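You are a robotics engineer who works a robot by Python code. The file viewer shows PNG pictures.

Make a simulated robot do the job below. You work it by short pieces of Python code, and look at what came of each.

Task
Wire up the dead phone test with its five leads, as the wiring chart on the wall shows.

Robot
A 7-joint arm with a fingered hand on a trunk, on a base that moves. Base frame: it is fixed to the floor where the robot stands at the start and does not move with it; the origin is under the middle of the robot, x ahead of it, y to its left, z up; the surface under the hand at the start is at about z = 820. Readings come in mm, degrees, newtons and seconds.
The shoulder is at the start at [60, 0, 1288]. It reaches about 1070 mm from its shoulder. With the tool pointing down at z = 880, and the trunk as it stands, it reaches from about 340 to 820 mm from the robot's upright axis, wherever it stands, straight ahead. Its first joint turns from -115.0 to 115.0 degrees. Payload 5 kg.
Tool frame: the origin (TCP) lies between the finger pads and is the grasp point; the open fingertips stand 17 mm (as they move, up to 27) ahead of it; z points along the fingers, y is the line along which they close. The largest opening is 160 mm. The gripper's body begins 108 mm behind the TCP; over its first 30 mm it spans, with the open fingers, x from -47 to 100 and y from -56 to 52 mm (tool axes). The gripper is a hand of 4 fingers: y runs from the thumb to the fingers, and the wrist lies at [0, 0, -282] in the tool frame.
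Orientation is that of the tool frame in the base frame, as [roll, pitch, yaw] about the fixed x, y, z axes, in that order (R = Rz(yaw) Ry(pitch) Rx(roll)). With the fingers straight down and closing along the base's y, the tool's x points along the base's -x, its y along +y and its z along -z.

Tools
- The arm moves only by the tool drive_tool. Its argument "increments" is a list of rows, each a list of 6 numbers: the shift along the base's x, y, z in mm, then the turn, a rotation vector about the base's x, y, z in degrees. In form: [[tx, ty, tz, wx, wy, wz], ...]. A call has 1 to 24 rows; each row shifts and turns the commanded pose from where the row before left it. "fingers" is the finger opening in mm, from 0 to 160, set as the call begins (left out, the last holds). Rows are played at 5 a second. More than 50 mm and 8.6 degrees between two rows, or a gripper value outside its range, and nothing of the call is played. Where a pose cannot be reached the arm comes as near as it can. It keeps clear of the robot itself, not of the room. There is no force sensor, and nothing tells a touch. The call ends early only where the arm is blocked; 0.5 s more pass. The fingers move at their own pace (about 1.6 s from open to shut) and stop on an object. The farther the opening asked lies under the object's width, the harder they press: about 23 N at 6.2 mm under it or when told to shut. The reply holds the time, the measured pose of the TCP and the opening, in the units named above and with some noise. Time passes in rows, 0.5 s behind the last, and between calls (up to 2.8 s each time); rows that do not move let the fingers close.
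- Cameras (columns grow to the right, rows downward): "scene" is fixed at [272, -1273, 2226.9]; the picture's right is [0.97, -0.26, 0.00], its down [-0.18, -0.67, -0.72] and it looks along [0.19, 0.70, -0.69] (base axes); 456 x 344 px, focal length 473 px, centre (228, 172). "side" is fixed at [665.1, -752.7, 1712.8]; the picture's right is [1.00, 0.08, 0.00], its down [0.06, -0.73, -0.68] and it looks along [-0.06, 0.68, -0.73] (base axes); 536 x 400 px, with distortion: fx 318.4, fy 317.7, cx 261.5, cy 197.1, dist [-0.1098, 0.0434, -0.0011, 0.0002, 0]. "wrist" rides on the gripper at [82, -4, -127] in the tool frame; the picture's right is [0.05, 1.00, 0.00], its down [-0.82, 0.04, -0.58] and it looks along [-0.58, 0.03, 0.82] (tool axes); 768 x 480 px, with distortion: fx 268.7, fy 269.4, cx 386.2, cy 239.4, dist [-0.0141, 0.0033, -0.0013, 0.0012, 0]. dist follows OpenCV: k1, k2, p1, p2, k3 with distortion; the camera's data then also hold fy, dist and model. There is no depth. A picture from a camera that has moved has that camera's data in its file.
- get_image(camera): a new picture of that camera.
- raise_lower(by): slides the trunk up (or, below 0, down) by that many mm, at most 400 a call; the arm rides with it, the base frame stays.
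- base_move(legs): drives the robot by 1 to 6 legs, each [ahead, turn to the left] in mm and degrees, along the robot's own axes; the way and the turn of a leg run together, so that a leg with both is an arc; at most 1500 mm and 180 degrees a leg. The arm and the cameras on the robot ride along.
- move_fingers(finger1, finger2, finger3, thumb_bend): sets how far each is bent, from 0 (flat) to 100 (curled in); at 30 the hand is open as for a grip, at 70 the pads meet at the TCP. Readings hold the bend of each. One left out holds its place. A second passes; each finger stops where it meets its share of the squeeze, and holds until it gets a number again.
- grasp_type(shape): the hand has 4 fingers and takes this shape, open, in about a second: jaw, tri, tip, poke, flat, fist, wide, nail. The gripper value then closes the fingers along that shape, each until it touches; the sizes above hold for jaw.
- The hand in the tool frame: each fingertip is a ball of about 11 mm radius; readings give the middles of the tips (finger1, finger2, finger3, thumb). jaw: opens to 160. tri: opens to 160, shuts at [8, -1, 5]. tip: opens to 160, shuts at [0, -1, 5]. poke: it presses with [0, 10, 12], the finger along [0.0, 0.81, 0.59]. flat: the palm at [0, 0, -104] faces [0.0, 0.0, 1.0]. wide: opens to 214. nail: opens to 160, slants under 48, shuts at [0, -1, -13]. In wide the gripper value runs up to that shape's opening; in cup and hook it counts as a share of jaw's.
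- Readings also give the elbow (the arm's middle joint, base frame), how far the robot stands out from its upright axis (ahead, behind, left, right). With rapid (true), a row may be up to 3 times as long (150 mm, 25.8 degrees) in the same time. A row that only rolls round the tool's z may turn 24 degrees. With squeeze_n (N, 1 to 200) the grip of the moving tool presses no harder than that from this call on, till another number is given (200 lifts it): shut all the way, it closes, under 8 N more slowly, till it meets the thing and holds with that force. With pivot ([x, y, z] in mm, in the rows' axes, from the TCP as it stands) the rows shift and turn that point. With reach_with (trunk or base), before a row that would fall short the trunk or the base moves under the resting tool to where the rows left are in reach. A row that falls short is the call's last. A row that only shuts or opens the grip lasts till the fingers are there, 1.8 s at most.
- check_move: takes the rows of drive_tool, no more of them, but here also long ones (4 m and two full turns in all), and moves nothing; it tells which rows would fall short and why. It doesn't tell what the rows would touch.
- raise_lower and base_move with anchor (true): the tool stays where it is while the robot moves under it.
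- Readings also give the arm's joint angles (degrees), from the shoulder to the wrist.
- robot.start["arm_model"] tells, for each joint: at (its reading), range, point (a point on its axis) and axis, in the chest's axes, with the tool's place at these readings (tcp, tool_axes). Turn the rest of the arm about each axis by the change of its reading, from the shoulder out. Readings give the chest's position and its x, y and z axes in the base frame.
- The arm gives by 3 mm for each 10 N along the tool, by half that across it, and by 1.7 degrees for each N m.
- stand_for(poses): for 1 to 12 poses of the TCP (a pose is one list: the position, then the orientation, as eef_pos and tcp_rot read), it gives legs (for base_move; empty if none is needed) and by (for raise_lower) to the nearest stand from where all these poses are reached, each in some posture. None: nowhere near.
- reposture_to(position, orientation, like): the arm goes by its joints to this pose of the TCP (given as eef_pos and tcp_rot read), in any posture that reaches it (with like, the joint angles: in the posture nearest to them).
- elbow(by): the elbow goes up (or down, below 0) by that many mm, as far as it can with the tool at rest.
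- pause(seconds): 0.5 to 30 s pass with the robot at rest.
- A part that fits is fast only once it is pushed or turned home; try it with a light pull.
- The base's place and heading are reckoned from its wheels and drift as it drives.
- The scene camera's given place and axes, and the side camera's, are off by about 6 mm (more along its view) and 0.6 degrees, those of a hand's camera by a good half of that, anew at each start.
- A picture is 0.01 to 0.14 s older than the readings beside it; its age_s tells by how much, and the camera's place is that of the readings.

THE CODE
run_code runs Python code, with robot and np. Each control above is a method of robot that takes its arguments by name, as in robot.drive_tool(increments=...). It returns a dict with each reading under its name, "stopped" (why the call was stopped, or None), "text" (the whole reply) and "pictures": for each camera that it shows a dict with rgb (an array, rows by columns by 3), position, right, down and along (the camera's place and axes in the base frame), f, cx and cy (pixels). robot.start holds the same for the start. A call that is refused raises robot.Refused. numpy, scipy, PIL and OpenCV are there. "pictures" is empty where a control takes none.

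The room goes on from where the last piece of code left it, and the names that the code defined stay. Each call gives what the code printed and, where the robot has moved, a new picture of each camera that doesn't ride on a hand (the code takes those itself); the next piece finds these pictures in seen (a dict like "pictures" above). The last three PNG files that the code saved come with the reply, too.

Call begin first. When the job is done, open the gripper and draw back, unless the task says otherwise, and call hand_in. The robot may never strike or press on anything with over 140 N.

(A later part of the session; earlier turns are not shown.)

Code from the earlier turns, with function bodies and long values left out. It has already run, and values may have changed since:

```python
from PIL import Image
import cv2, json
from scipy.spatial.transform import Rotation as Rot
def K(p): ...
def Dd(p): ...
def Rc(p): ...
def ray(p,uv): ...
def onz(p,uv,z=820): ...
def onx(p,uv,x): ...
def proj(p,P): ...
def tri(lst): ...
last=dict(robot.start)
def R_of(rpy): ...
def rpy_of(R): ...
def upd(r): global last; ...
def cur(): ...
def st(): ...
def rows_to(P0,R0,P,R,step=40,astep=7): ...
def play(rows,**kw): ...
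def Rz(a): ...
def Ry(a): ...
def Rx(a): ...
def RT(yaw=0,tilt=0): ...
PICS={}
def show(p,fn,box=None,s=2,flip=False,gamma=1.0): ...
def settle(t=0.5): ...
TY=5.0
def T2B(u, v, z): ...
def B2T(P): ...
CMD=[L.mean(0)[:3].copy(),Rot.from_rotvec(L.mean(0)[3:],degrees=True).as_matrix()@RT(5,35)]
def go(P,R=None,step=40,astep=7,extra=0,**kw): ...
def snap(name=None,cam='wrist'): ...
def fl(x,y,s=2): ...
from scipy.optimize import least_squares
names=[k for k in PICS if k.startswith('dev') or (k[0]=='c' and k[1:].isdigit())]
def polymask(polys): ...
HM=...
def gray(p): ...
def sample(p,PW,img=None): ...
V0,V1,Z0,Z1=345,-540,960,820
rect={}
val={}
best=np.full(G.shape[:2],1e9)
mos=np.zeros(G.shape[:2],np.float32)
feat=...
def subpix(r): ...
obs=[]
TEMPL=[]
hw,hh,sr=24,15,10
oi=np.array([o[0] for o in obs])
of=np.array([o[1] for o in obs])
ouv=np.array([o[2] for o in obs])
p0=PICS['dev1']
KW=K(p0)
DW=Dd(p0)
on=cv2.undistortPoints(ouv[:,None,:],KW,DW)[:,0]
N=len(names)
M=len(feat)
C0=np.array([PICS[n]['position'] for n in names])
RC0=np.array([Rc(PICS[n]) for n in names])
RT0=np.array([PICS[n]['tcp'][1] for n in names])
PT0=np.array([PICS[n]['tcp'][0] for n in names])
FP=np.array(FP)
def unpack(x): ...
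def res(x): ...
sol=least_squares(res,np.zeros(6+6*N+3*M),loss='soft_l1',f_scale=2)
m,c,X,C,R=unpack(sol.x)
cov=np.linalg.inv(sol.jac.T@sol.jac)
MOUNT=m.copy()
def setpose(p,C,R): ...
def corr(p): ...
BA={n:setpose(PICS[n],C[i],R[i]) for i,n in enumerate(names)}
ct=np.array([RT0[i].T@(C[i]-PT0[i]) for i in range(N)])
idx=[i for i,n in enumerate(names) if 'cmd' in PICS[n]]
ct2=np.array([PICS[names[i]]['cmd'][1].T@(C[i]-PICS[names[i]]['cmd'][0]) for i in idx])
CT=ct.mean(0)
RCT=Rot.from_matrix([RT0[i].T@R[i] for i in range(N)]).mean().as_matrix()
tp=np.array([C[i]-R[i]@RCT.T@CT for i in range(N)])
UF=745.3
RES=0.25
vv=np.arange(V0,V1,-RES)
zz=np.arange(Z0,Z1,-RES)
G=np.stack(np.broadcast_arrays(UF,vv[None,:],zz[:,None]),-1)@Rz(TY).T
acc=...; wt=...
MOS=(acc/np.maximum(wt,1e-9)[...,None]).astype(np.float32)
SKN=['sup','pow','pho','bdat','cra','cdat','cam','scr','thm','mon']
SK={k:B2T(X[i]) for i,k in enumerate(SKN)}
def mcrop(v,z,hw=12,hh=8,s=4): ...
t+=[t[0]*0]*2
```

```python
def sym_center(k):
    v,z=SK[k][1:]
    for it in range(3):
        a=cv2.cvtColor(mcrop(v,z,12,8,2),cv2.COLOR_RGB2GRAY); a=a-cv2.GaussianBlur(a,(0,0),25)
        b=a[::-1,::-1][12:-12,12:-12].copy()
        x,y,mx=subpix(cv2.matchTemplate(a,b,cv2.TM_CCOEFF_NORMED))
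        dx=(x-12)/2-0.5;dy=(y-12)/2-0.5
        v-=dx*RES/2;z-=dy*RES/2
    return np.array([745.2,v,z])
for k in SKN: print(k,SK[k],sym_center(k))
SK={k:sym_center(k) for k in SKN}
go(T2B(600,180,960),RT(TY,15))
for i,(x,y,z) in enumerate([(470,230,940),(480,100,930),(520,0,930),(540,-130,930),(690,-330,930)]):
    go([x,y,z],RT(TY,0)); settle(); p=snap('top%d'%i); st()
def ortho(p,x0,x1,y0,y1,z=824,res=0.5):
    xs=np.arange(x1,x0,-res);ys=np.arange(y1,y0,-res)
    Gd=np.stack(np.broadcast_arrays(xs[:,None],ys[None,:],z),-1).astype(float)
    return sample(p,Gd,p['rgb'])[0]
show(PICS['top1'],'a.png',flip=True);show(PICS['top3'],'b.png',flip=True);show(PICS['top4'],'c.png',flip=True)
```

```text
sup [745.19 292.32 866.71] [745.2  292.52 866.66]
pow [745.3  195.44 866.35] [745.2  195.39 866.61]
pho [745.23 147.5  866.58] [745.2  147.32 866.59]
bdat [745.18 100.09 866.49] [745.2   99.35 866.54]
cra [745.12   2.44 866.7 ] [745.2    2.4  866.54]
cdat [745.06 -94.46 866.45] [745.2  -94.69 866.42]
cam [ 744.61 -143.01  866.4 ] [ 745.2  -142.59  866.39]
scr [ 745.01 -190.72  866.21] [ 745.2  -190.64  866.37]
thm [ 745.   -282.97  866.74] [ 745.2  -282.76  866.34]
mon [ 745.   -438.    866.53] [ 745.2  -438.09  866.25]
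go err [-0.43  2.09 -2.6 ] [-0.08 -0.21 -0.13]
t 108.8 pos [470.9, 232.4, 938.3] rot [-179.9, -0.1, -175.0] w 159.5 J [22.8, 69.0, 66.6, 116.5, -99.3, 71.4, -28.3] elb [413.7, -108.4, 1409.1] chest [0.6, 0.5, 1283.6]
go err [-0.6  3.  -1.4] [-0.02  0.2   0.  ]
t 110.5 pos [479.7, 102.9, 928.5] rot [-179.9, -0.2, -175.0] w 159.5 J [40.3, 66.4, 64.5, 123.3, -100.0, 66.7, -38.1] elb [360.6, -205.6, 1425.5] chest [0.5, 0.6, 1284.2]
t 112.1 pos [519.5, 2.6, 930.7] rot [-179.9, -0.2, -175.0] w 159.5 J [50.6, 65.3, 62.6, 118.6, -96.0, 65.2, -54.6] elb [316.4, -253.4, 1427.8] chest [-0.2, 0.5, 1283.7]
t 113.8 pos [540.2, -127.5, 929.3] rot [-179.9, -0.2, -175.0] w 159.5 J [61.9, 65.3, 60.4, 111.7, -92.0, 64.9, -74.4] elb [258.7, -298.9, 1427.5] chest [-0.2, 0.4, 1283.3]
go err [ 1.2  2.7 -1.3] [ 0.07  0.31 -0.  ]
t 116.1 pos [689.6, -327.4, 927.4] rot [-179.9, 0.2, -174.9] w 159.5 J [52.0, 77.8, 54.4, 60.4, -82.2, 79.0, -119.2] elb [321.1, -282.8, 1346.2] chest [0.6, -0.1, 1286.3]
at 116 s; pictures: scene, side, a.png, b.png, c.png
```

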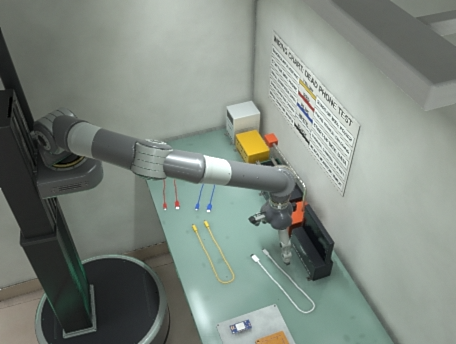

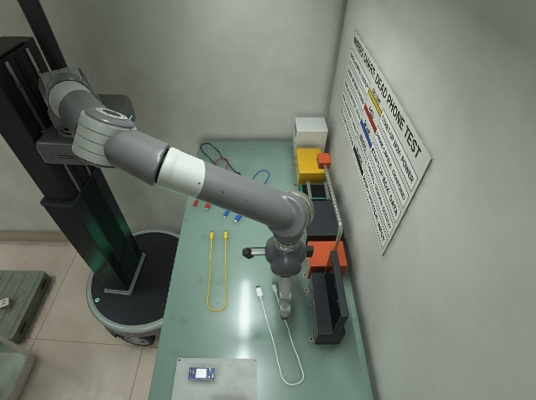

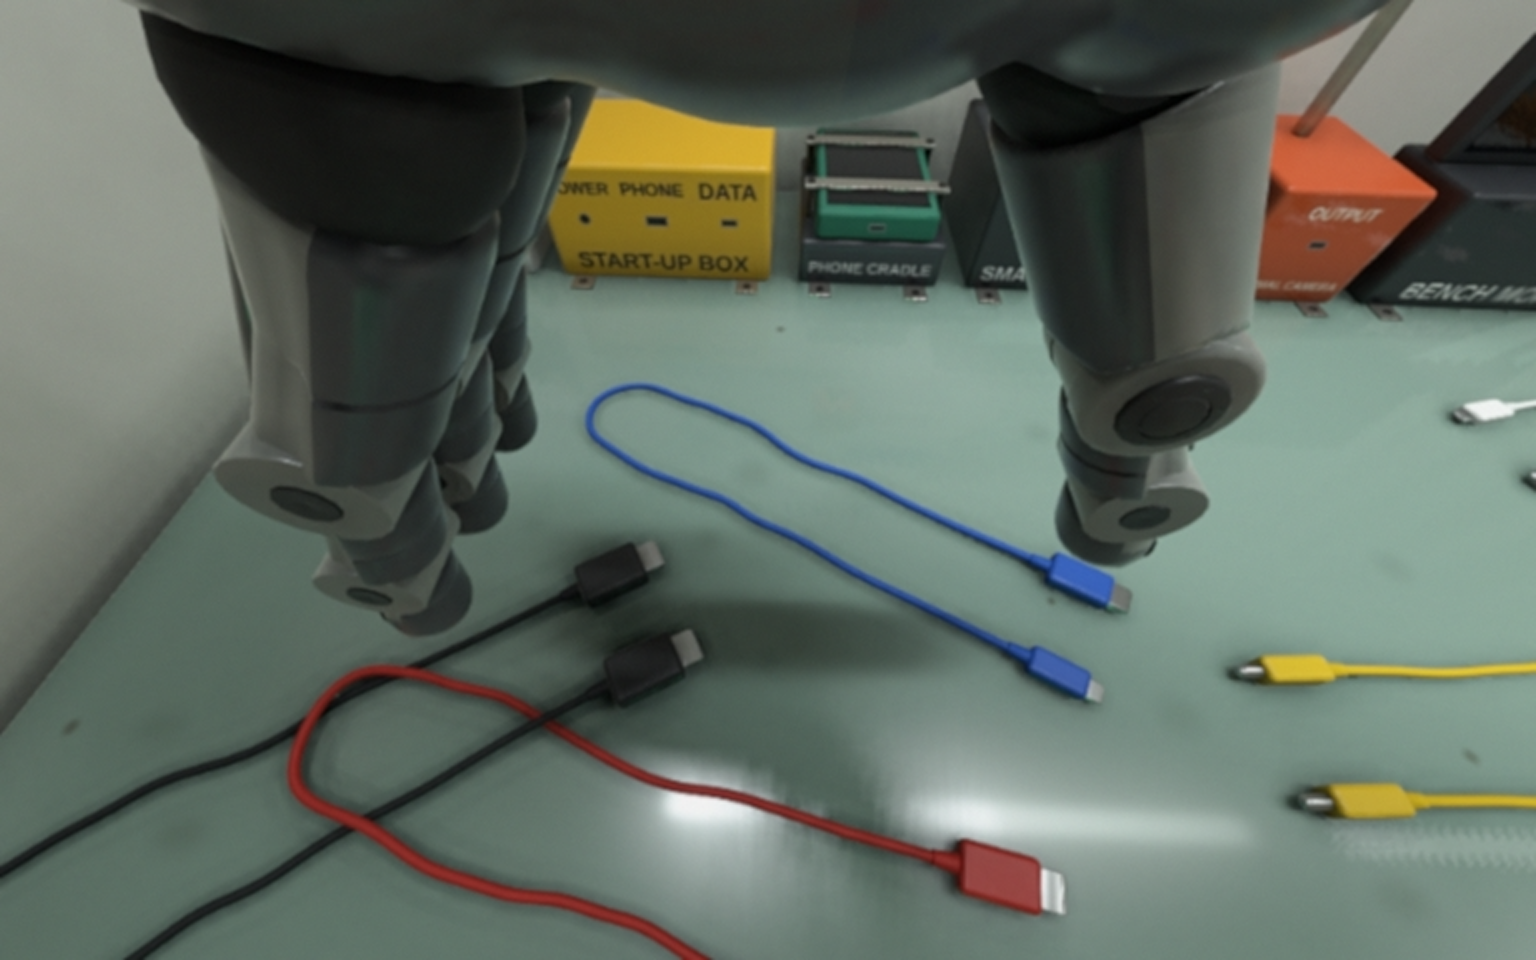

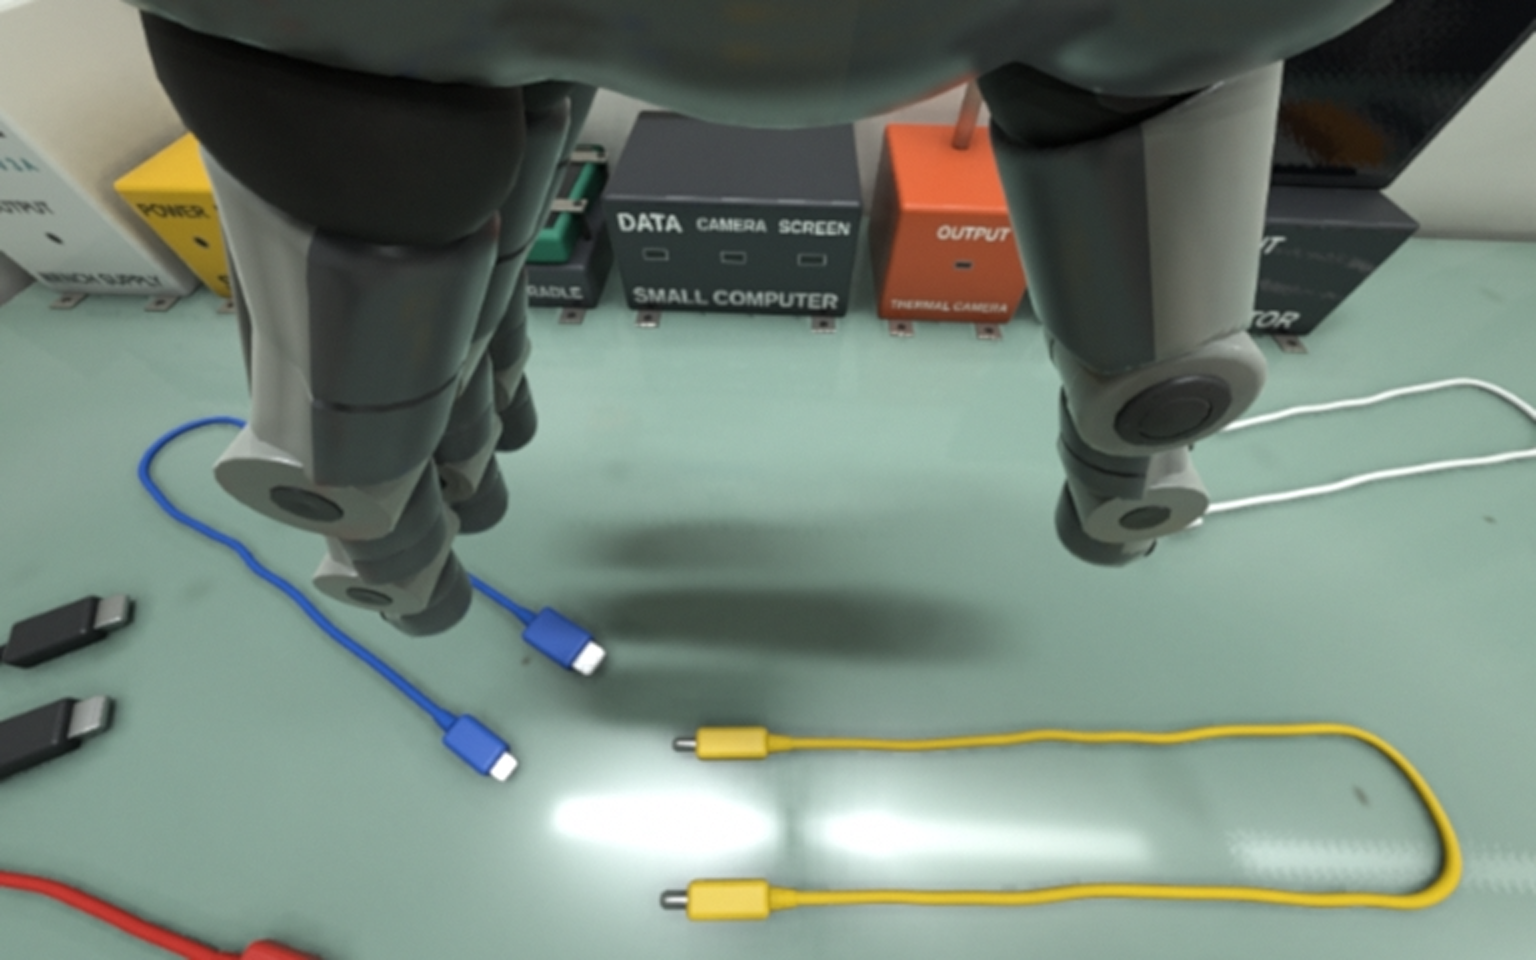

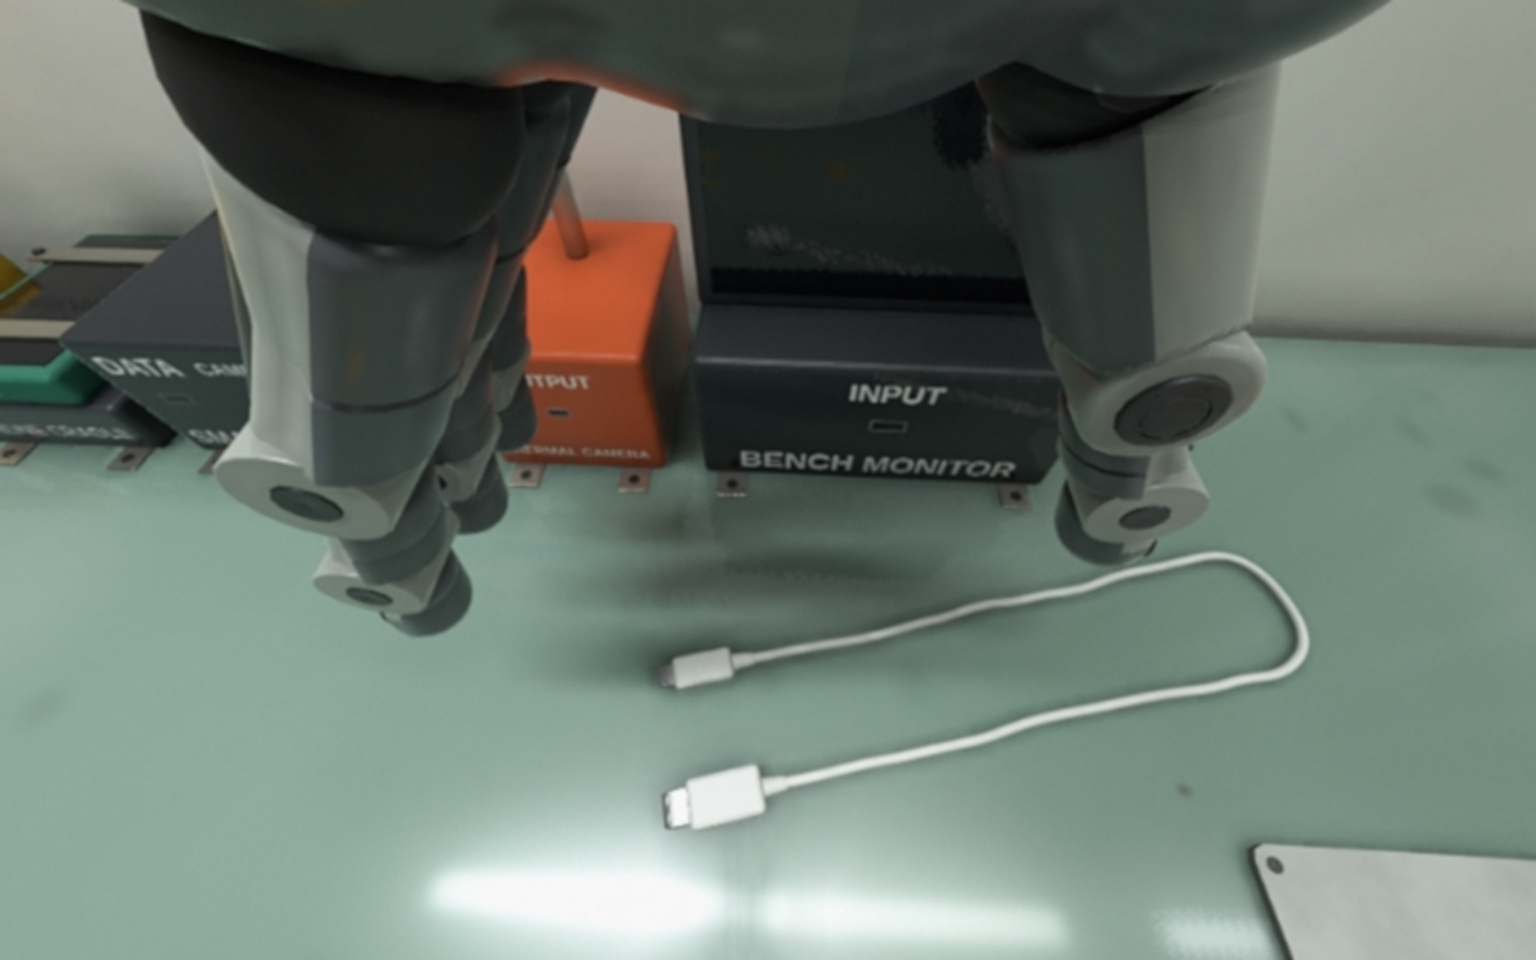

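```python
MG=cv2.cvtColor(MOS,cv2.COLOR_RGB2GRAY)
FV=[(SK[k][1],SK[k][2],745.2) for k in SKN]+[(q[1],q[2],745.45) for q in [B2T(x) for x in X[10:]]]
def tpatch(v,z,hw,hh,res):
    vs=v-np.arange(-hw,hw+1)*res;zs=z-np.arange(-hh,hh+1)*res
    mx,my=np.meshgrid((V0-vs)/0.25,(Z0-zs)/0.25)
    return cv2.remap(MG,mx.astype(np.float32),my.astype(np.float32),cv2.INTER_LINEAR)
def locate(p,verbose=False,thr=0.88,skip=(),sp=0.8,sa=0.17):
    p=corr(p); g=gray(p); C0=np.array(p['position']);R0=Rc(p); q=p
    for it in range(2):
        Ws=[];U=[]
        for i,(v,z,u) in enumerate(FV):
            if i<10 and SKN[i] in skip: continue
            W=T2B(UF,v,z); d=W-q['position']
            if d@q['along']<60 or np.linalg.norm(d)>520: continue
            uv=proj(q,W)
            if not(25<uv[0]<743 and 20<uv[1]<460): continue
            hw,hh,sr=22,14,(9 if it==0 else 3)
            vs=v-np.arange(-hw-sr,hw+sr+1)*.5;zs=z-np.arange(-hh-sr,hh+sr+1)*.5
            Gd=np.stack(np.broadcast_arrays(UF,vs[None,:],zs[:,None]),-1)@Rz(TY).T
            im,_=sample(q,Gd,g)
            a,b,mx=subpix(cv2.matchTemplate(im,tpatch(v,z,hw,hh,.5),cv2.TM_CCOEFF_NORMED))
            if mx>thr:
                Ws.append(W);U.append(proj(q,T2B(UF,v-(a-sr)*.5,z-(b-sr)*.5)))
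        if len(Ws)<2:
            if verbose: print('locate: too few',len(Ws))
            q=dict(p);q['nloc']=0;return q
        Ws=np.array(Ws);un=cv2.undistortPoints(np.array(U)[:,None,:],KW,DW)[:,0]
        def rs(x):
            R=Rot.from_rotvec(x[3:],degrees=True).as_matrix()@R0
            c=(Ws-C0-x[:3])@R
            return np.r_[((c[:,:2]/c[:,2:]-un)*269/0.12).ravel(),x[:3]/sp,x[3:]/sa]
        s=least_squares(rs,np.zeros(6),loss='soft_l1',f_scale=2)
        q=setpose(p,C0+s.x[:3],Rot.from_rotvec(s.x[3:],degrees=True).as_matrix()@R0)
    q['nloc']=len(Ws)
    if verbose: print('locate n',len(Ws),'d',s.x,'rms',np.std(s.fun[:-6])*.12)
    return q
for i in range(5): BA['top%d'%i]=locate(PICS['top%d'%i],True)
for lst in ([('top1',(781,329)),('dev2',(914,651)),('c12',(949,640)),('dev3',(1142,671))],[('top1',(1470,756)),('top3',(790,825))][:1]+[('top1',(1470,756))],[('top4',(1184,790)),('dev7',(1148,857)),('top3',(1490,520))],[('top1',(1051,601)),('top3',(526,661))],[('top4',(732,483)),('dev7',(646,591)),('dev6',(892,601))]):
    try: print(tri([(BA[n],fl(*uv)) for n,uv in lst]))
    except Exception as e: print(e)
def orthomos(ns,x0,x1,y0,y1,z,res,src=None):
    src=src or BA
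    xs=np.arange(x1,x0,-res);ys=np.arange(y1,y0,-res)
    Gd=np.stack(np.broadcast_arrays(xs[:,None],ys[None,:],z),-1).astype(float)
    best=np.full(Gd.shape[:2],1e9);out=np.zeros(Gd.shape,np.uint8)
    for n in ns:
        p=src[n];im,uv=sample(p,Gd,p['rgb'])
        ok=cv2.remap((~HM).astype(np.float32),uv[...,0],uv[...,1],cv2.INTER_LINEAR,borderValue=0)>0.99
        d=Gd-p['position'];ok&=(d@p['along']>0.3*np.linalg.norm(d,axis=-1));d=np.linalg.norm(d,axis=-1);d[~ok]=1e9
        m=d<best;out[m]=im[m];best[m]=d[m]
    for x in range(int(np.ceil(x0/50))*50,int(x1),50):
        r_=int((x1-x)/res);cv2.line(out,(0,r_),(12,r_),(255,255,0));cv2.putText(out,str(x),(14,r_+4),0,.4,(255,255,0))
    for y in range(int(np.ceil(y0/50))*50,int(y1),50):
        c_=int((y1-y)/res);cv2.line(out,(c_,0),(c_,12),(255,255,0));cv2.putText(out,str(y),(c_-12,24),0,.4,(255,255,0))
    return out
Image.fromarray(orthomos(['top%d'%i for i in range(5)],250,850,-620,480,828,0.7)).save('a.png')
```

```text
locate n 26 d [-0.36  0.36 -0.06 -0.02 -0.18  0.09] rms 0.052299708686426305
locate n 20 d [-0.16 -0.49 -0.3   0.07 -0.07  0.02] rms 0.05451721950429232
locate n 18 d [ 0.18  0.94 -0.61  0.01  0.12  0.03] rms 0.0659056667871397
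locate n 24 d [-0.97  0.12 -0.08 -0.02 -0.05  0.12] rms 0.0892762269971266
locate n 11 d [-0.98 -0.13  0.72 -0.01  0.07  0.04] rms 0.035915646413983836
(array([688.52, 123.1 , 821.22]), [array([0.2, 0.2]), array([-0.6, -0.1]), array([-0.1, -0.2]), array([ 0.3, -0.1])])
Singular matrix
(array([ 652.17, -494.3 ,  820.83]), [array([-0.4, -0.2]), array([ 0.1, -0.5]), array([0.2, 0.3])])
(array([514.5 , -24.82, 821.02]), [array([-0. , -0.1]), array([-0. ,  0.2])])
(array([ 767.75, -298.24,  823.12]), [array([-0. , -0.1]), array([-0. ,  0.3]), array([ 0.1, -0.2])])
at 116 s; pictures: a.png
```

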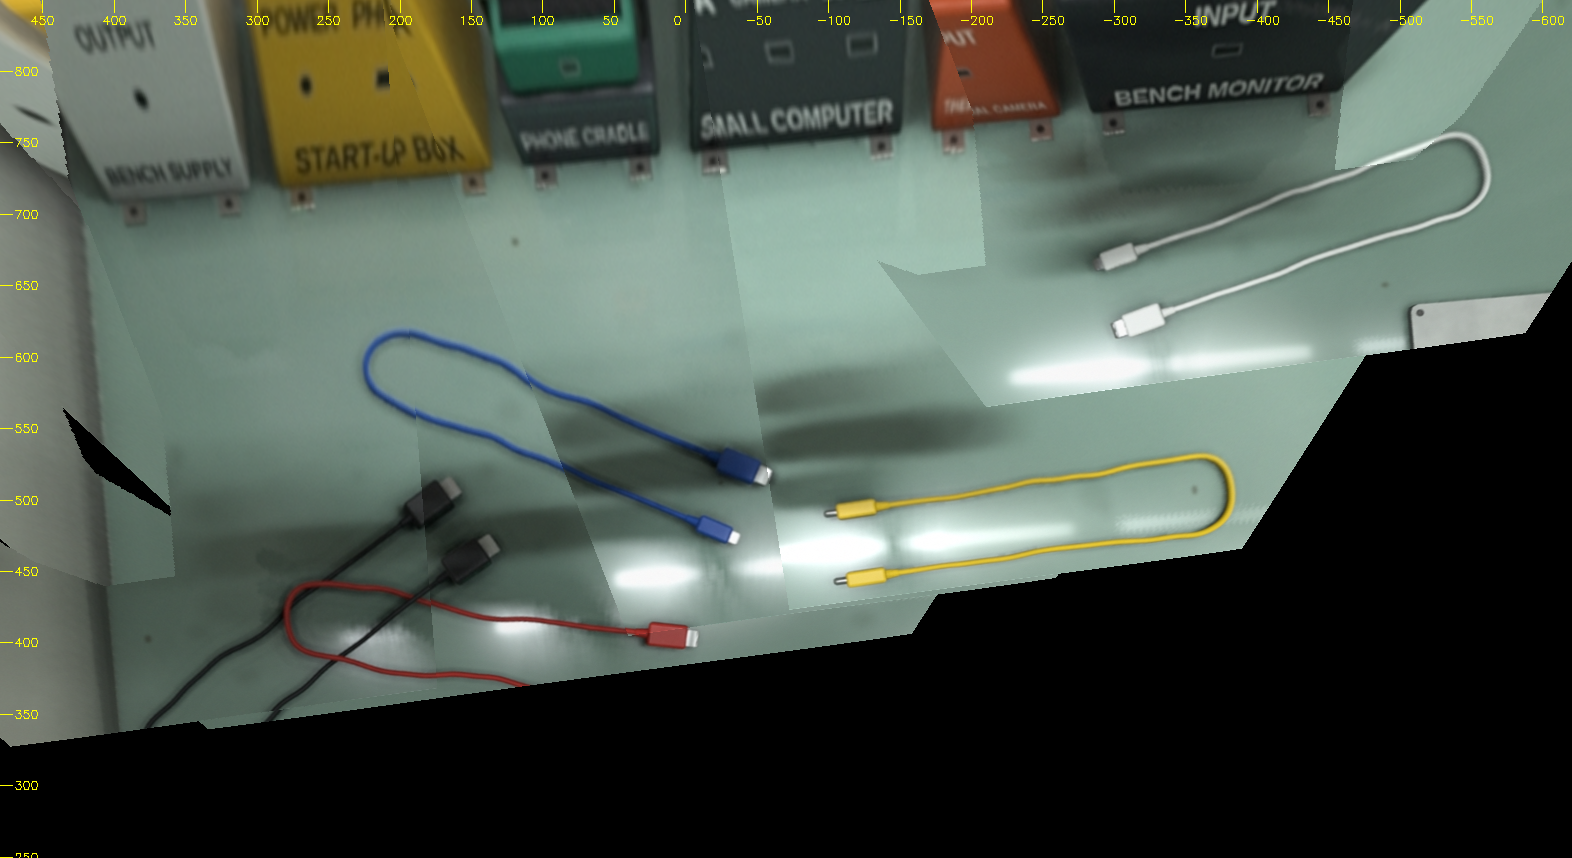

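```python
ZT=821.2
def crop_at(p,W,r=40,s=6,flip=True,gamma=1):
    uv=proj(p,W); sg=-1 if flip else 1
    n=int(2*r*s); M_=np.array([[sg/s,0,uv[0]-sg*r],[0,sg/s,uv[1]-sg*r]])
    im=cv2.warpAffine(p['rgb'],M_,(n,n),flags=cv2.INTER_CUBIC|cv2.WARP_INVERSE_MAP)
    if gamma!=1: im=(255*(im/255.)**gamma).astype(np.uint8)
    return np.ascontiguousarray(im),(lambda P:(proj(p,P)-uv+sg*r)*s*sg)
WA=np.array([626,-318,826.]);WC=np.array([670,-303,825.])
t=[crop_at(BA[n],W,42,4.5)[0] for W in (WA,WC) for n in ('dev6','dev7','c3','c1')]
Image.fromarray(np.vstack([np.hstack(t[:4]),np.hstack(t[4:])])).save('a.png')
# walls
print('corner',[B2T(tri(l)[0]) for l in ([(BA['dev3'],fl(568,280)),(BA['dev1'],fl(185,320))],)])
for n,uv in (('dev3',(566,230)),('dev1',(150,215)),('dev5',(45,255))):
    o,d=ray(BA[n],fl(*uv));o=B2T(o);d=B2T(d);print(n,[(u,(o+d*(u-o[0])/d[0])[1].round()) for u in (880,900,920,940)])
print('edge',[B2T(onz(BA['dev3'],fl(*q),ZT)) for q in ((172,958),(400,715),(555,545))])
print('back edge',[B2T(onz(BA['dev7'],fl(*q),ZT)) for q in ((1000,511),(1500,531))])
print('chart',B2T(tri([(BA['dev2'],fl(655,128)),(BA['dev3'],fl(813,131))])[0]))
```

```text
corner [array([891.16, 384.68, 976.  ])]
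dev3 [(880, np.float64(379.0)), (900, np.float64(387.0)), (920, np.float64(395.0)), (940, np.float64(402.0))]
dev1 [(880, np.float64(373.0)), (900, np.float64(396.0)), (920, np.float64(418.0)), (940, np.float64(441.0))]
dev5 [(880, np.float64(374.0)), (900, np.float64(401.0)), (920, np.float64(428.0)), (940, np.float64(455.0))]
edge [array([568.58, 370.25, 821.2 ]), array([646.96, 368.31, 821.2 ]), array([789.61, 367.47, 821.2 ])]
back edge [array([ 874.87, -604.07,  821.2 ]), array([ 876.2 , -983.64,  821.2 ])]
chart [ 888.87  217.5  1072.11]
at 116 s; pictures: a.png
```

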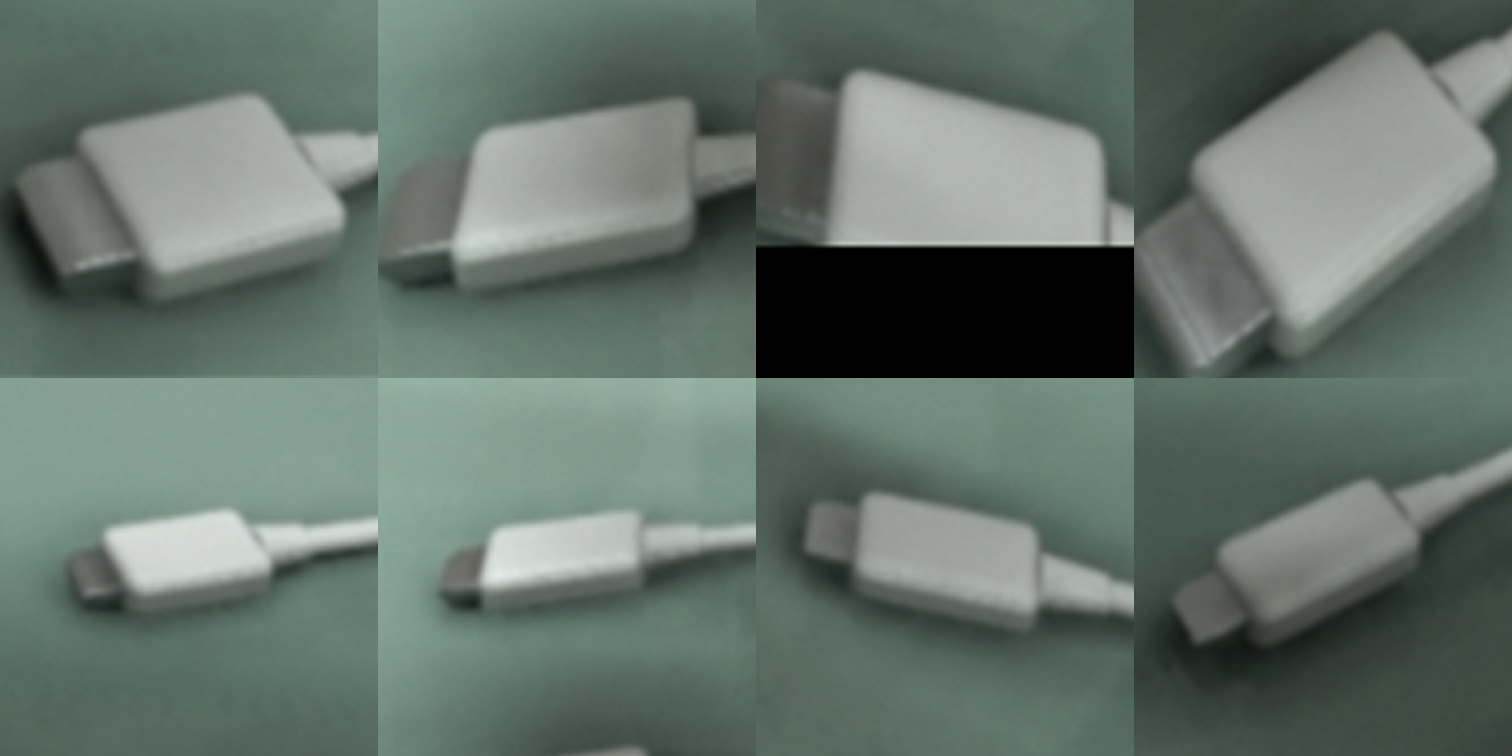

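```python
from scipy.spatial import ConvexHull
from scipy.ndimage import map_coordinates, gaussian_filter1d
def projf(p,P):
    q=(np.asarray(P,float)-p['position'])@np.array([p['right'],p['down'],p['along']]).T
    x=q[...,0]/q[...,2];y=q[...,1]/q[...,2];r2=x*x+y*y;k1,k2,p1,p2,_=DW
    f=1+k1*r2+k2*r2*r2
    return np.stack([KW[0,0]*(x*f+2*p1*x*y+p2*(r2+2*x*x))+KW[0,2],KW[1,1]*(y*f+p1*(r2+2*y*y)+2*p2*x*y)+KW[1,2]],-1)
_o=np.array([[np.cos(a)*np.cos(b),np.sin(a)*np.cos(b),np.sin(b)] for a in np.linspace(0,np.pi/2,4) for b in np.linspace(0,np.pi/2,4)[:-1]]+[[0,0,1]])
SG=np.array([[a,b,c] for a in(-1,1) for b in(-1,1) for c in(-1,1)])
def rbox(x0,x1,w,h,r):
    hs=np.array([(x1-x0)/2,w/2,h/2])
    return (SG[:,None,:]*((hs-r)[None,None,:]+r*_o[None])).reshape(-1,3)+[(x0+x1)/2,0,0]
_a=np.linspace(0,2*np.pi,16,endpoint=False)
def ring(x,r): return np.c_[np.full(16,x),r*np.cos(_a),r*np.sin(_a)]
def parts(d):
    body=rbox(-d['L'],0,d['W'],d['H'],d['r'])
    if d.get('round'): tip=np.vstack([ring(0,d['w']/2),ring(d['l']-1,d['w']/2),ring(d['l'],d['w']/2-1)])
    else: tip=np.vstack([rbox(-1,d['l']-d['c'],d['w'],d['h'],.3),rbox(-1,d['l'],d['w']-2*d['c2'],d['h']-2*d['c2'],.2)])
    boot=np.vstack([ring(-d['L'],3.3),ring(-d['L']-10,2.6),ring(-d['L']-20,2.2)])
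    return [body,tip,boot]
def outline(p,Pw,ds=1.0):
    uv=projf(p,Pw);h=ConvexHull(uv).vertices;out=[]
    per=0
    for i,j in zip(h,np.roll(h,-1)):
        e=uv[j]-uv[i];l=np.linalg.norm(e)
        if l<1e-6: continue
        n=np.array([e[1],-e[0]])/l
        s=(-per)%ds
        while s<l: out.append((i,j,s/l,n[0],n[1]));s+=ds
        per+=l
    return np.array(out),uv[h]
def inside(poly,q,m=0): return np.array([cv2.pointPolygonTest(poly.astype(np.float32),(float(a),float(b)),True)>-m for a,b in q])
def edges(p,d,P,R,rng=2.5,use=(0,1),occ=None,minc=4):
    img=p['rgb'].astype(np.float32);pp=parts(d);O=[outline(p,q@R.T+P) for q in pp];E=[]
    ts=np.arange(-rng-1.5,rng+1.51,.25)
    for k in use:
        o,poly=O[k];uv=projf(p,pp[k]@R.T+P);i=o[:,0].astype(int);j=o[:,1].astype(int)
        q=uv[i]*(1-o[:,2:3])+uv[j]*o[:,2:3];n=o[:,3:5]
        ok=~inside(O[2][1],q,2)&(q[:,1]>4)&(q[:,1]<475)
        ok&=~inside(O[1-k][1],q,1.0)
        if occ is not None: ok&=~occ(q)
        S_=q[:,None,:]+n[:,None,:]*ts[None,:,None]
        v=np.stack([map_coordinates(img[...,c],[S_[...,1],S_[...,0]],order=1,mode='nearest') for c in range(3)],-1)
        g=np.linalg.norm(gaussian_filter1d(v,2.0,axis=1,order=1),axis=-1)*4
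        for a in np.where(ok)[0]:
            gg=g[a]*np.exp(-.5*(ts/(rng*1.5))**2);b=np.argmax(gg[6:-6])+6
            while 6<=b<len(ts)-6 and max(g[a,b-1],g[a,b+1])>g[a,b]: b+=1 if g[a,b+1]>g[a,b-1] else -1
            if not(6<=b<len(ts)-6) or g[a,b]<minc: continue
            den=g[a,b-1]-2*g[a,b]+g[a,b+1]
            t=ts[b]+(.25*.5*(g[a,b-1]-g[a,b+1])/den if den<0 else 0)
            E.append((k,i[a],j[a],o[a,2],*n[a],*(q[a]+t*n[a]),g[a,b]))
    return np.array(E).reshape(-1,9)
def eres(p,d,P,R,E):
    pp=parts(d);r=np.zeros(len(E))
    for k in (0,1):
        m=E[:,0]==k
        if not m.any(): continue
        uv=projf(p,pp[k]@R.T+P);e=E[m]
        q=uv[e[:,1].astype(int)]*(1-e[:,3:4])+uv[e[:,2].astype(int)]*e[:,3:4]
        r[m]=((q-e[:,6:8])*e[:,4:6]).sum(1)
    return r
def drawfit(p,d,P,R,r=40,s=6,E=None,gamma=1,extra=None):
    im,f=crop_at(p,P-R[:,0]*8,r,s,gamma=gamma);uv0=proj(p,P-R[:,0]*8)
    g=lambda uv:(-(uv-uv0-r)*s*16).astype(np.int32)
    for q,c in zip(parts(d)[:2],[(255,0,255),(0,255,255)]):
        cv2.polylines(im,[g(outline(p,q@R.T+P)[1])],True,c,1,cv2.LINE_AA,4)
    if E is not None:
        for e in E: cv2.circle(im,tuple(map(int,g(e[6:8]))),16,(255,128,0),-1,cv2.LINE_AA,4)
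    if extra is not None:
        for ex in extra: cv2.polylines(im,[g(projf(p,ex))],True,(255,255,0),1,cv2.LINE_AA,4)
    return im
def fit_table(ps,d,x,y,yaw,free=(),rngs=(5,3,2,1.5,1.5),occ=None,use=(0,1)):
    d=dict(d);v=np.r_[x,y,yaw,[d[k] for k in free]];v0=v.copy()
    def un(v):
        dd=dict(d);dd.update(zip(free,v[3:]));return dd,np.array([v[0],v[1],ZT+dd['H']/2]),Rz(v[2])
    for rg in rngs:
        Es=[edges(p,*un(v),rng=rg,occ=occ,use=use) for p in ps]
        s=least_squares(lambda w:np.concatenate([eres(p,*un(w),E) for p,E in zip(ps,Es)]+[(w-v0)*np.r_[.02,.02,.02,[.5]*len(free)]]),v,loss='soft_l1' if rg>2.5 else 'cauchy',f_scale=.3)
        v=s.x
    return (*un(v),v[2],Es,np.median(np.abs(s.fun)))
DA=dict(L=26,W=18,H=8.5,r=1.5,l=9,w=12,h=4.5,c=1,c2=.7)
DC=dict(L=24,W=13,H=7,r=1.5,l=7,w=8.4,h=2.6,c=1,c2=.5)
out=[]
for d,x,y,ns in ((DA,621,-308,['dev6','dev7','c1','top4']),(DC,666,-292,['dev6','dev7','c3','c1','top4','c2','c0'])):
    ps=[BA[n] for n in ns]
    d2,P,R,yw,Es,e=fit_table(ps,d,x,y,110,free=('L','W','H','r','l','w','h'))
    print({k:round(v,2) for k,v in d2.items()},P,yw,e)
    out.append(np.hstack([drawfit(p,d2,P,R,42,4.5,E) for p,E in list(zip(ps,Es))[:4]]))
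Image.fromarray(np.vstack(out)).save('a.png')
```

```text
{'L': np.float64(26.6), 'W': np.float64(15.85), 'H': np.float64(8.87), 'r': np.float64(0.92), 'l': np.float64(8.02), 'w': np.float64(10.36), 'h': np.float64(9.16), 'c': 1, 'c2': 0.7} [ 621.91 -307.68  825.64] 109.9792236031769 0.2982231530933316
{'L': np.float64(25.97), 'W': np.float64(13.03), 'H': np.float64(9.04), 'r': np.float64(3.73), 'l': np.float64(5.85), 'w': np.float64(7.49), 'h': np.float64(2.02), 'c': 1, 'c2': 0.5} [ 666.7  -290.08  825.72] 108.72585508073723 0.2799721985389267
at 116 s; pictures: a.png
```

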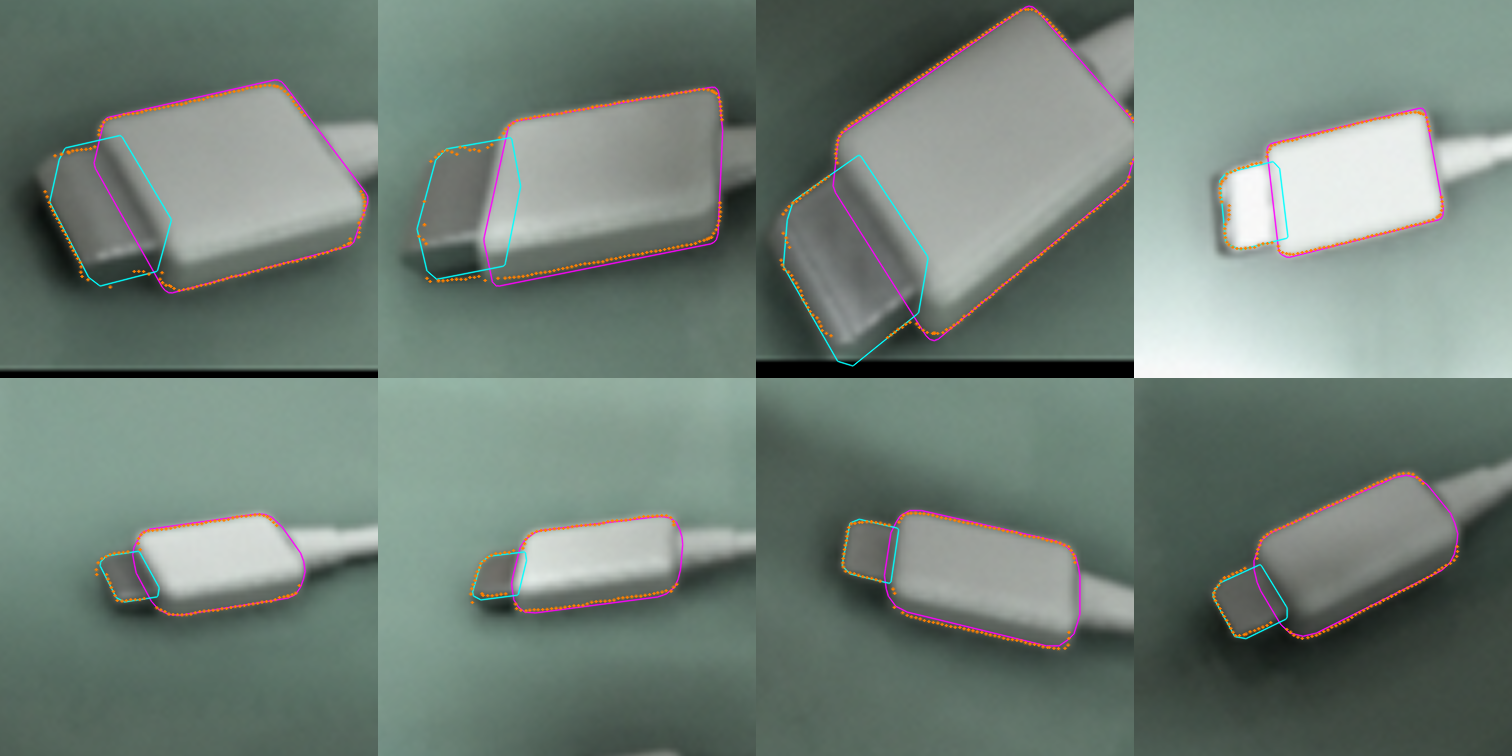

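```python
def fit_table(ps,d,x,y,yaw,free=(),rngs=(5,3,2,1.5,1.5),occ=None,use=(0,1),zfree=False,z=None):
    d=dict(d);v=np.r_[x,y,yaw,0,[d[k] for k in free]];v0=v.copy()
    def un(v):
        dd=dict(d);dd.update(zip(free,map(float,v[4:])));return dd,np.array([v[0],v[1],ZT+dd['H']/2+v[3]]),Rz(v[2])
    for rg in rngs:
        Es=[edges(p,*un(v),rng=rg,occ=occ,use=use) for p in ps]
        s=least_squares(lambda w:np.concatenate([eres(p,*un(w),E)*np.where(E[:,0]==1,.4,1) for p,E in zip(ps,Es)]+[(w-v0)*np.r_[.02,.02,.02,.1 if zfree else 100,[.5]*len(free)]]),v,loss='soft_l1' if rg>2.5 else 'cauchy',f_scale=.3)
        v=s.x
    return (*un(v),v[2],Es,np.median(np.abs(s.fun)))
DA=dict(L=27,W=16,H=8.5,r=1.6,l=9,w=12,h=4.5,c=1,c2=.7)
DC=dict(L=25,W=12.5,H=7,r=1.6,l=6.5,w=8.4,h=2.6,c=1,c2=.5)
DB=dict(L=26,W=11,H=10,r=1.6,l=9,w=5.5,h=5.5,round=True)
DH=dict(L=29,W=20,H=10,r=1.6,l=10,w=14,h=4.5,c=1,c2=.7)
out=[];occ0=lambda q:HM[np.clip(q[:,1].astype(int),0,479),np.clip(q[:,0].astype(int),0,767)]
for d,x,y,yw,ns in ((DA,622,-308,110,['dev6','dev7','c1','top4','c0','c2']),(DC,666,-290,109,['dev6','dev7','c3','c1','top4','c2','c0']),(DB,491,-107,96,['top1','top2','top3','top2']),(DH,468,139,-53,['top0','top1','top2','top3'])):
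    ps=[BA[n] for n in ns]
    d2,P,R,yw,Es,e=fit_table(ps,d,x,y,yw,free=('L','W','H','r','l'),zfree=True,occ=occ0)
    print({k:round(v,2) for k,v in d2.items()},P,yw,e,'bottom',P[2]-d2['H']/2)
    out.append(np.hstack([drawfit(p,d2,P,R,42,4.5,E) for p,E in list(zip(ps,Es))[:4]]))
Image.fromarray(np.vstack(out)).save('a.png')
```

```text
{'L': 27.55, 'W': 16.35, 'H': 9.18, 'r': 2.15, 'l': 8.85, 'w': 12, 'h': 4.5, 'c': 1, 'c2': 0.7} [ 621.56 -307.12  826.14] 109.7987124814113 0.19491369906667066 bottom 821.5464711350647
{'L': 25.16, 'W': 13.13, 'H': 7.96, 'r': 2.98, 'l': 6.09, 'w': 8.4, 'h': 2.6, 'c': 1, 'c2': 0.5} [ 666.39 -290.59  825.93] 109.8837043825776 0.1806856213287951 bottom 821.9470447262254
{'L': 25.97, 'W': 9.93, 'H': 4.91, 'r': 2.04, 'l': 9.45, 'w': 5.5, 'h': 5.5, 'round': 1} [ 491.84 -106.27  830.91] 98.38807584031962 0.0777257360089589 bottom 828.4521247085883
{'L': 29.77, 'W': 20.6, 'H': 11.29, 'r': 2.57, 'l': 11.94, 'w': 14, 'h': 4.5, 'c': 1, 'c2': 0.7} [465.45 141.64 827.07] -55.79223564878991 0.13020112527317354 bottom 821.4251897358446
at 116 s; pictures: a.png
```

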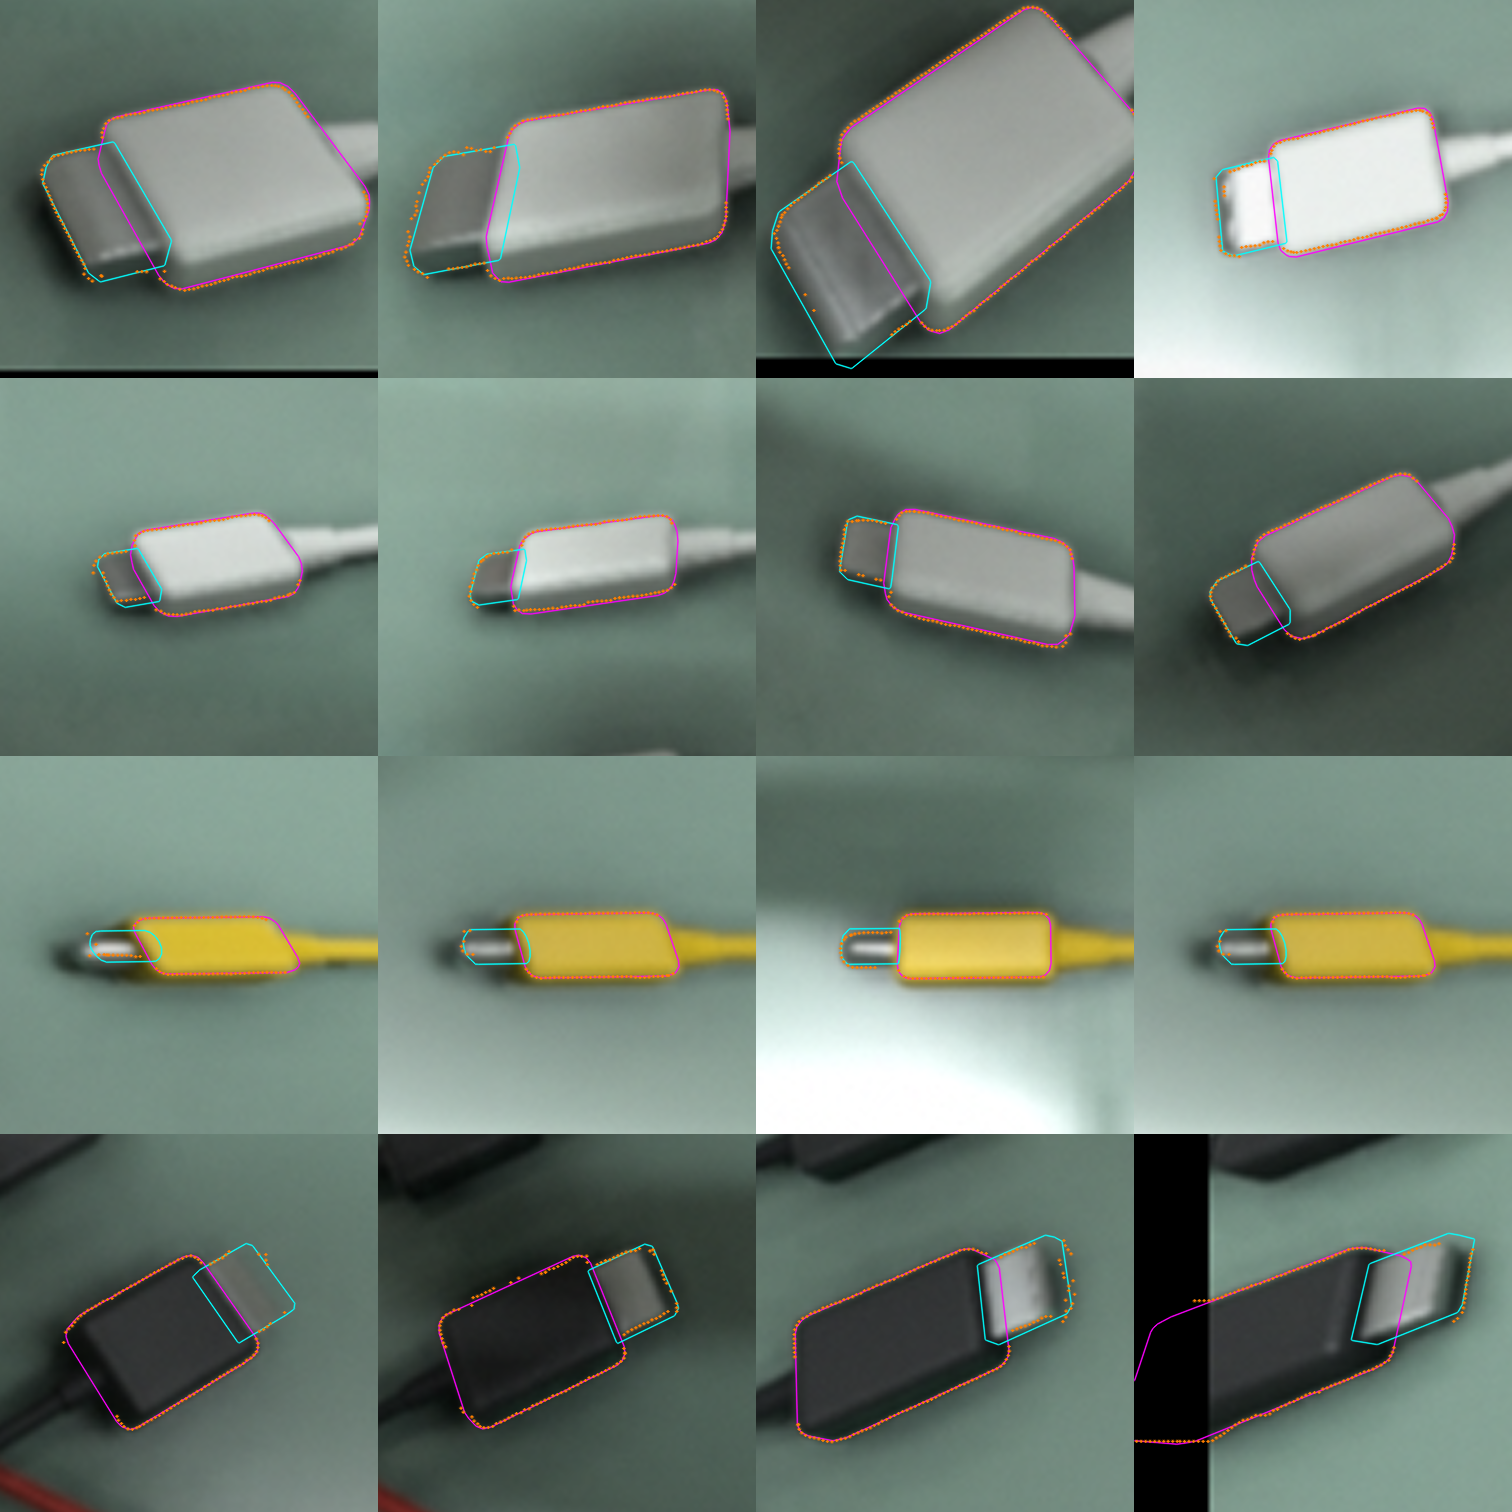

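```python
ZT=821.4
DA=dict(L=27.6,W=16.6,H=9,r=2,l=9,w=12,h=4.5,c=1,c2=.7)
DC=dict(L=25.2,W=13,H=8,r=2.2,l=6.5,w=8.4,h=2.6,c=1,c2=.5)
DB=dict(L=26.5,W=11,H=11,r=2,l=9.5,w=5.5,h=5.5,round=True)
DH=dict(L=29.8,W=20.6,H=11,r=2.3,l=10,w=14,h=4.5,c=1,c2=.7)
PT=setpose(PICS['dev1'],CT,RCT)   # camera in the tool frame
def tool_on_x(uv,x):
    o,d=ray(PT,uv);return o+d*(x-o[0])/d[0]
print('f3 DIP',tool_on_x(fl(800,350),-20),'PIP',tool_on_x(fl(628,313),-19),'f2 DIP',tool_on_x(fl(620,504),10),'th DIP',tool_on_x(fl(916,512),11))
def tcp_of(p): 
    R=Rc(p)@RCT.T; return p['position']-R@CT,R
PC=np.array([0,-1.5,5.])
def grasp_pose(Psh,yaw,th=28,back=16,h=11):
    R=RT(yaw,th); B=np.array([Psh[0],Psh[1],ZT+h])-Rz(yaw)[:,0]*back
    return B-R@PC,R
go([600,-200,960],RT(TY,15))
upd(robot.grasp_type(shape='tip')); upd(robot.drive_tool(increments=[[0]*6],fingers=22))
Pg,Rg=grasp_pose([491.8,-106.3],98)
print(robot.check_move(increments=rows_to(CMD[0],CMD[1],Pg+[0,0,100],Rg)+[[0,0,-100,0,0,0]])['text'])
go(Pg+[0,0,100],Rg); st()
go(Pg+[0,0,30],Rg); settle(); st(); print(last['fingertips'])
p=corr(snap('y1a')); show(p,'a.png',flip=True)
```

```text
f3 DIP [-20.    -4.59 -38.6 ] PIP [-19.    35.48 -48.69] f2 DIP [ 10.    39.19 -12.55] th DIP [ 11.   -34.38 -16.23]
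would fall short: row 12, 13, 14, 15 (row 12: joint 7 at its end (1 is at the shoulder); short by 10.0 mm and 7.0 degrees; another posture of the arm reaches the last pose; with reach_with the robot looks for a place from which the rows are in reach)
fingertips at the last pose, as now bent (base frame): [[375.0, -172.0, 832.0], [475.0, -123.0, 831.0], [367.0, -120.0, 860.0], [515.0, -119.0, 833.0]]
go err [ 23.63 -15.02   3.89] [ -2.44   1.81 -19.94]
t 124.7 pos [516.5, -139.7, 940.7] rot [178.1, 25.5, -102.8] w 23.3 J [84.0, 84.6, 74.5, 109.2, -85.7, 72.1, -172.6] elb [137.7, -380.0, 1304.4] chest [-0.5, -0.4, 1280.3]
go err [ 22.93 -13.52   4.89] [ -2.34   1.81 -20.04]
t 126.1 pos [515.8, -138.2, 871.7] rot [178.1, 25.4, -102.8] w 23.3 J [82.0, 88.2, 68.6, 106.8, -87.5, 66.7, -172.2] elb [148.2, -379.4, 1269.2] chest [0.2, 0.4, 1271.5]
[[29.6, 124.2, -14.2], [-0.2, 21.6, 6.0], [-29.9, 123.5, -15.6], [-0.2, -22.8, 3.9]]
at 126 s; pictures: scene, side, a.png
```

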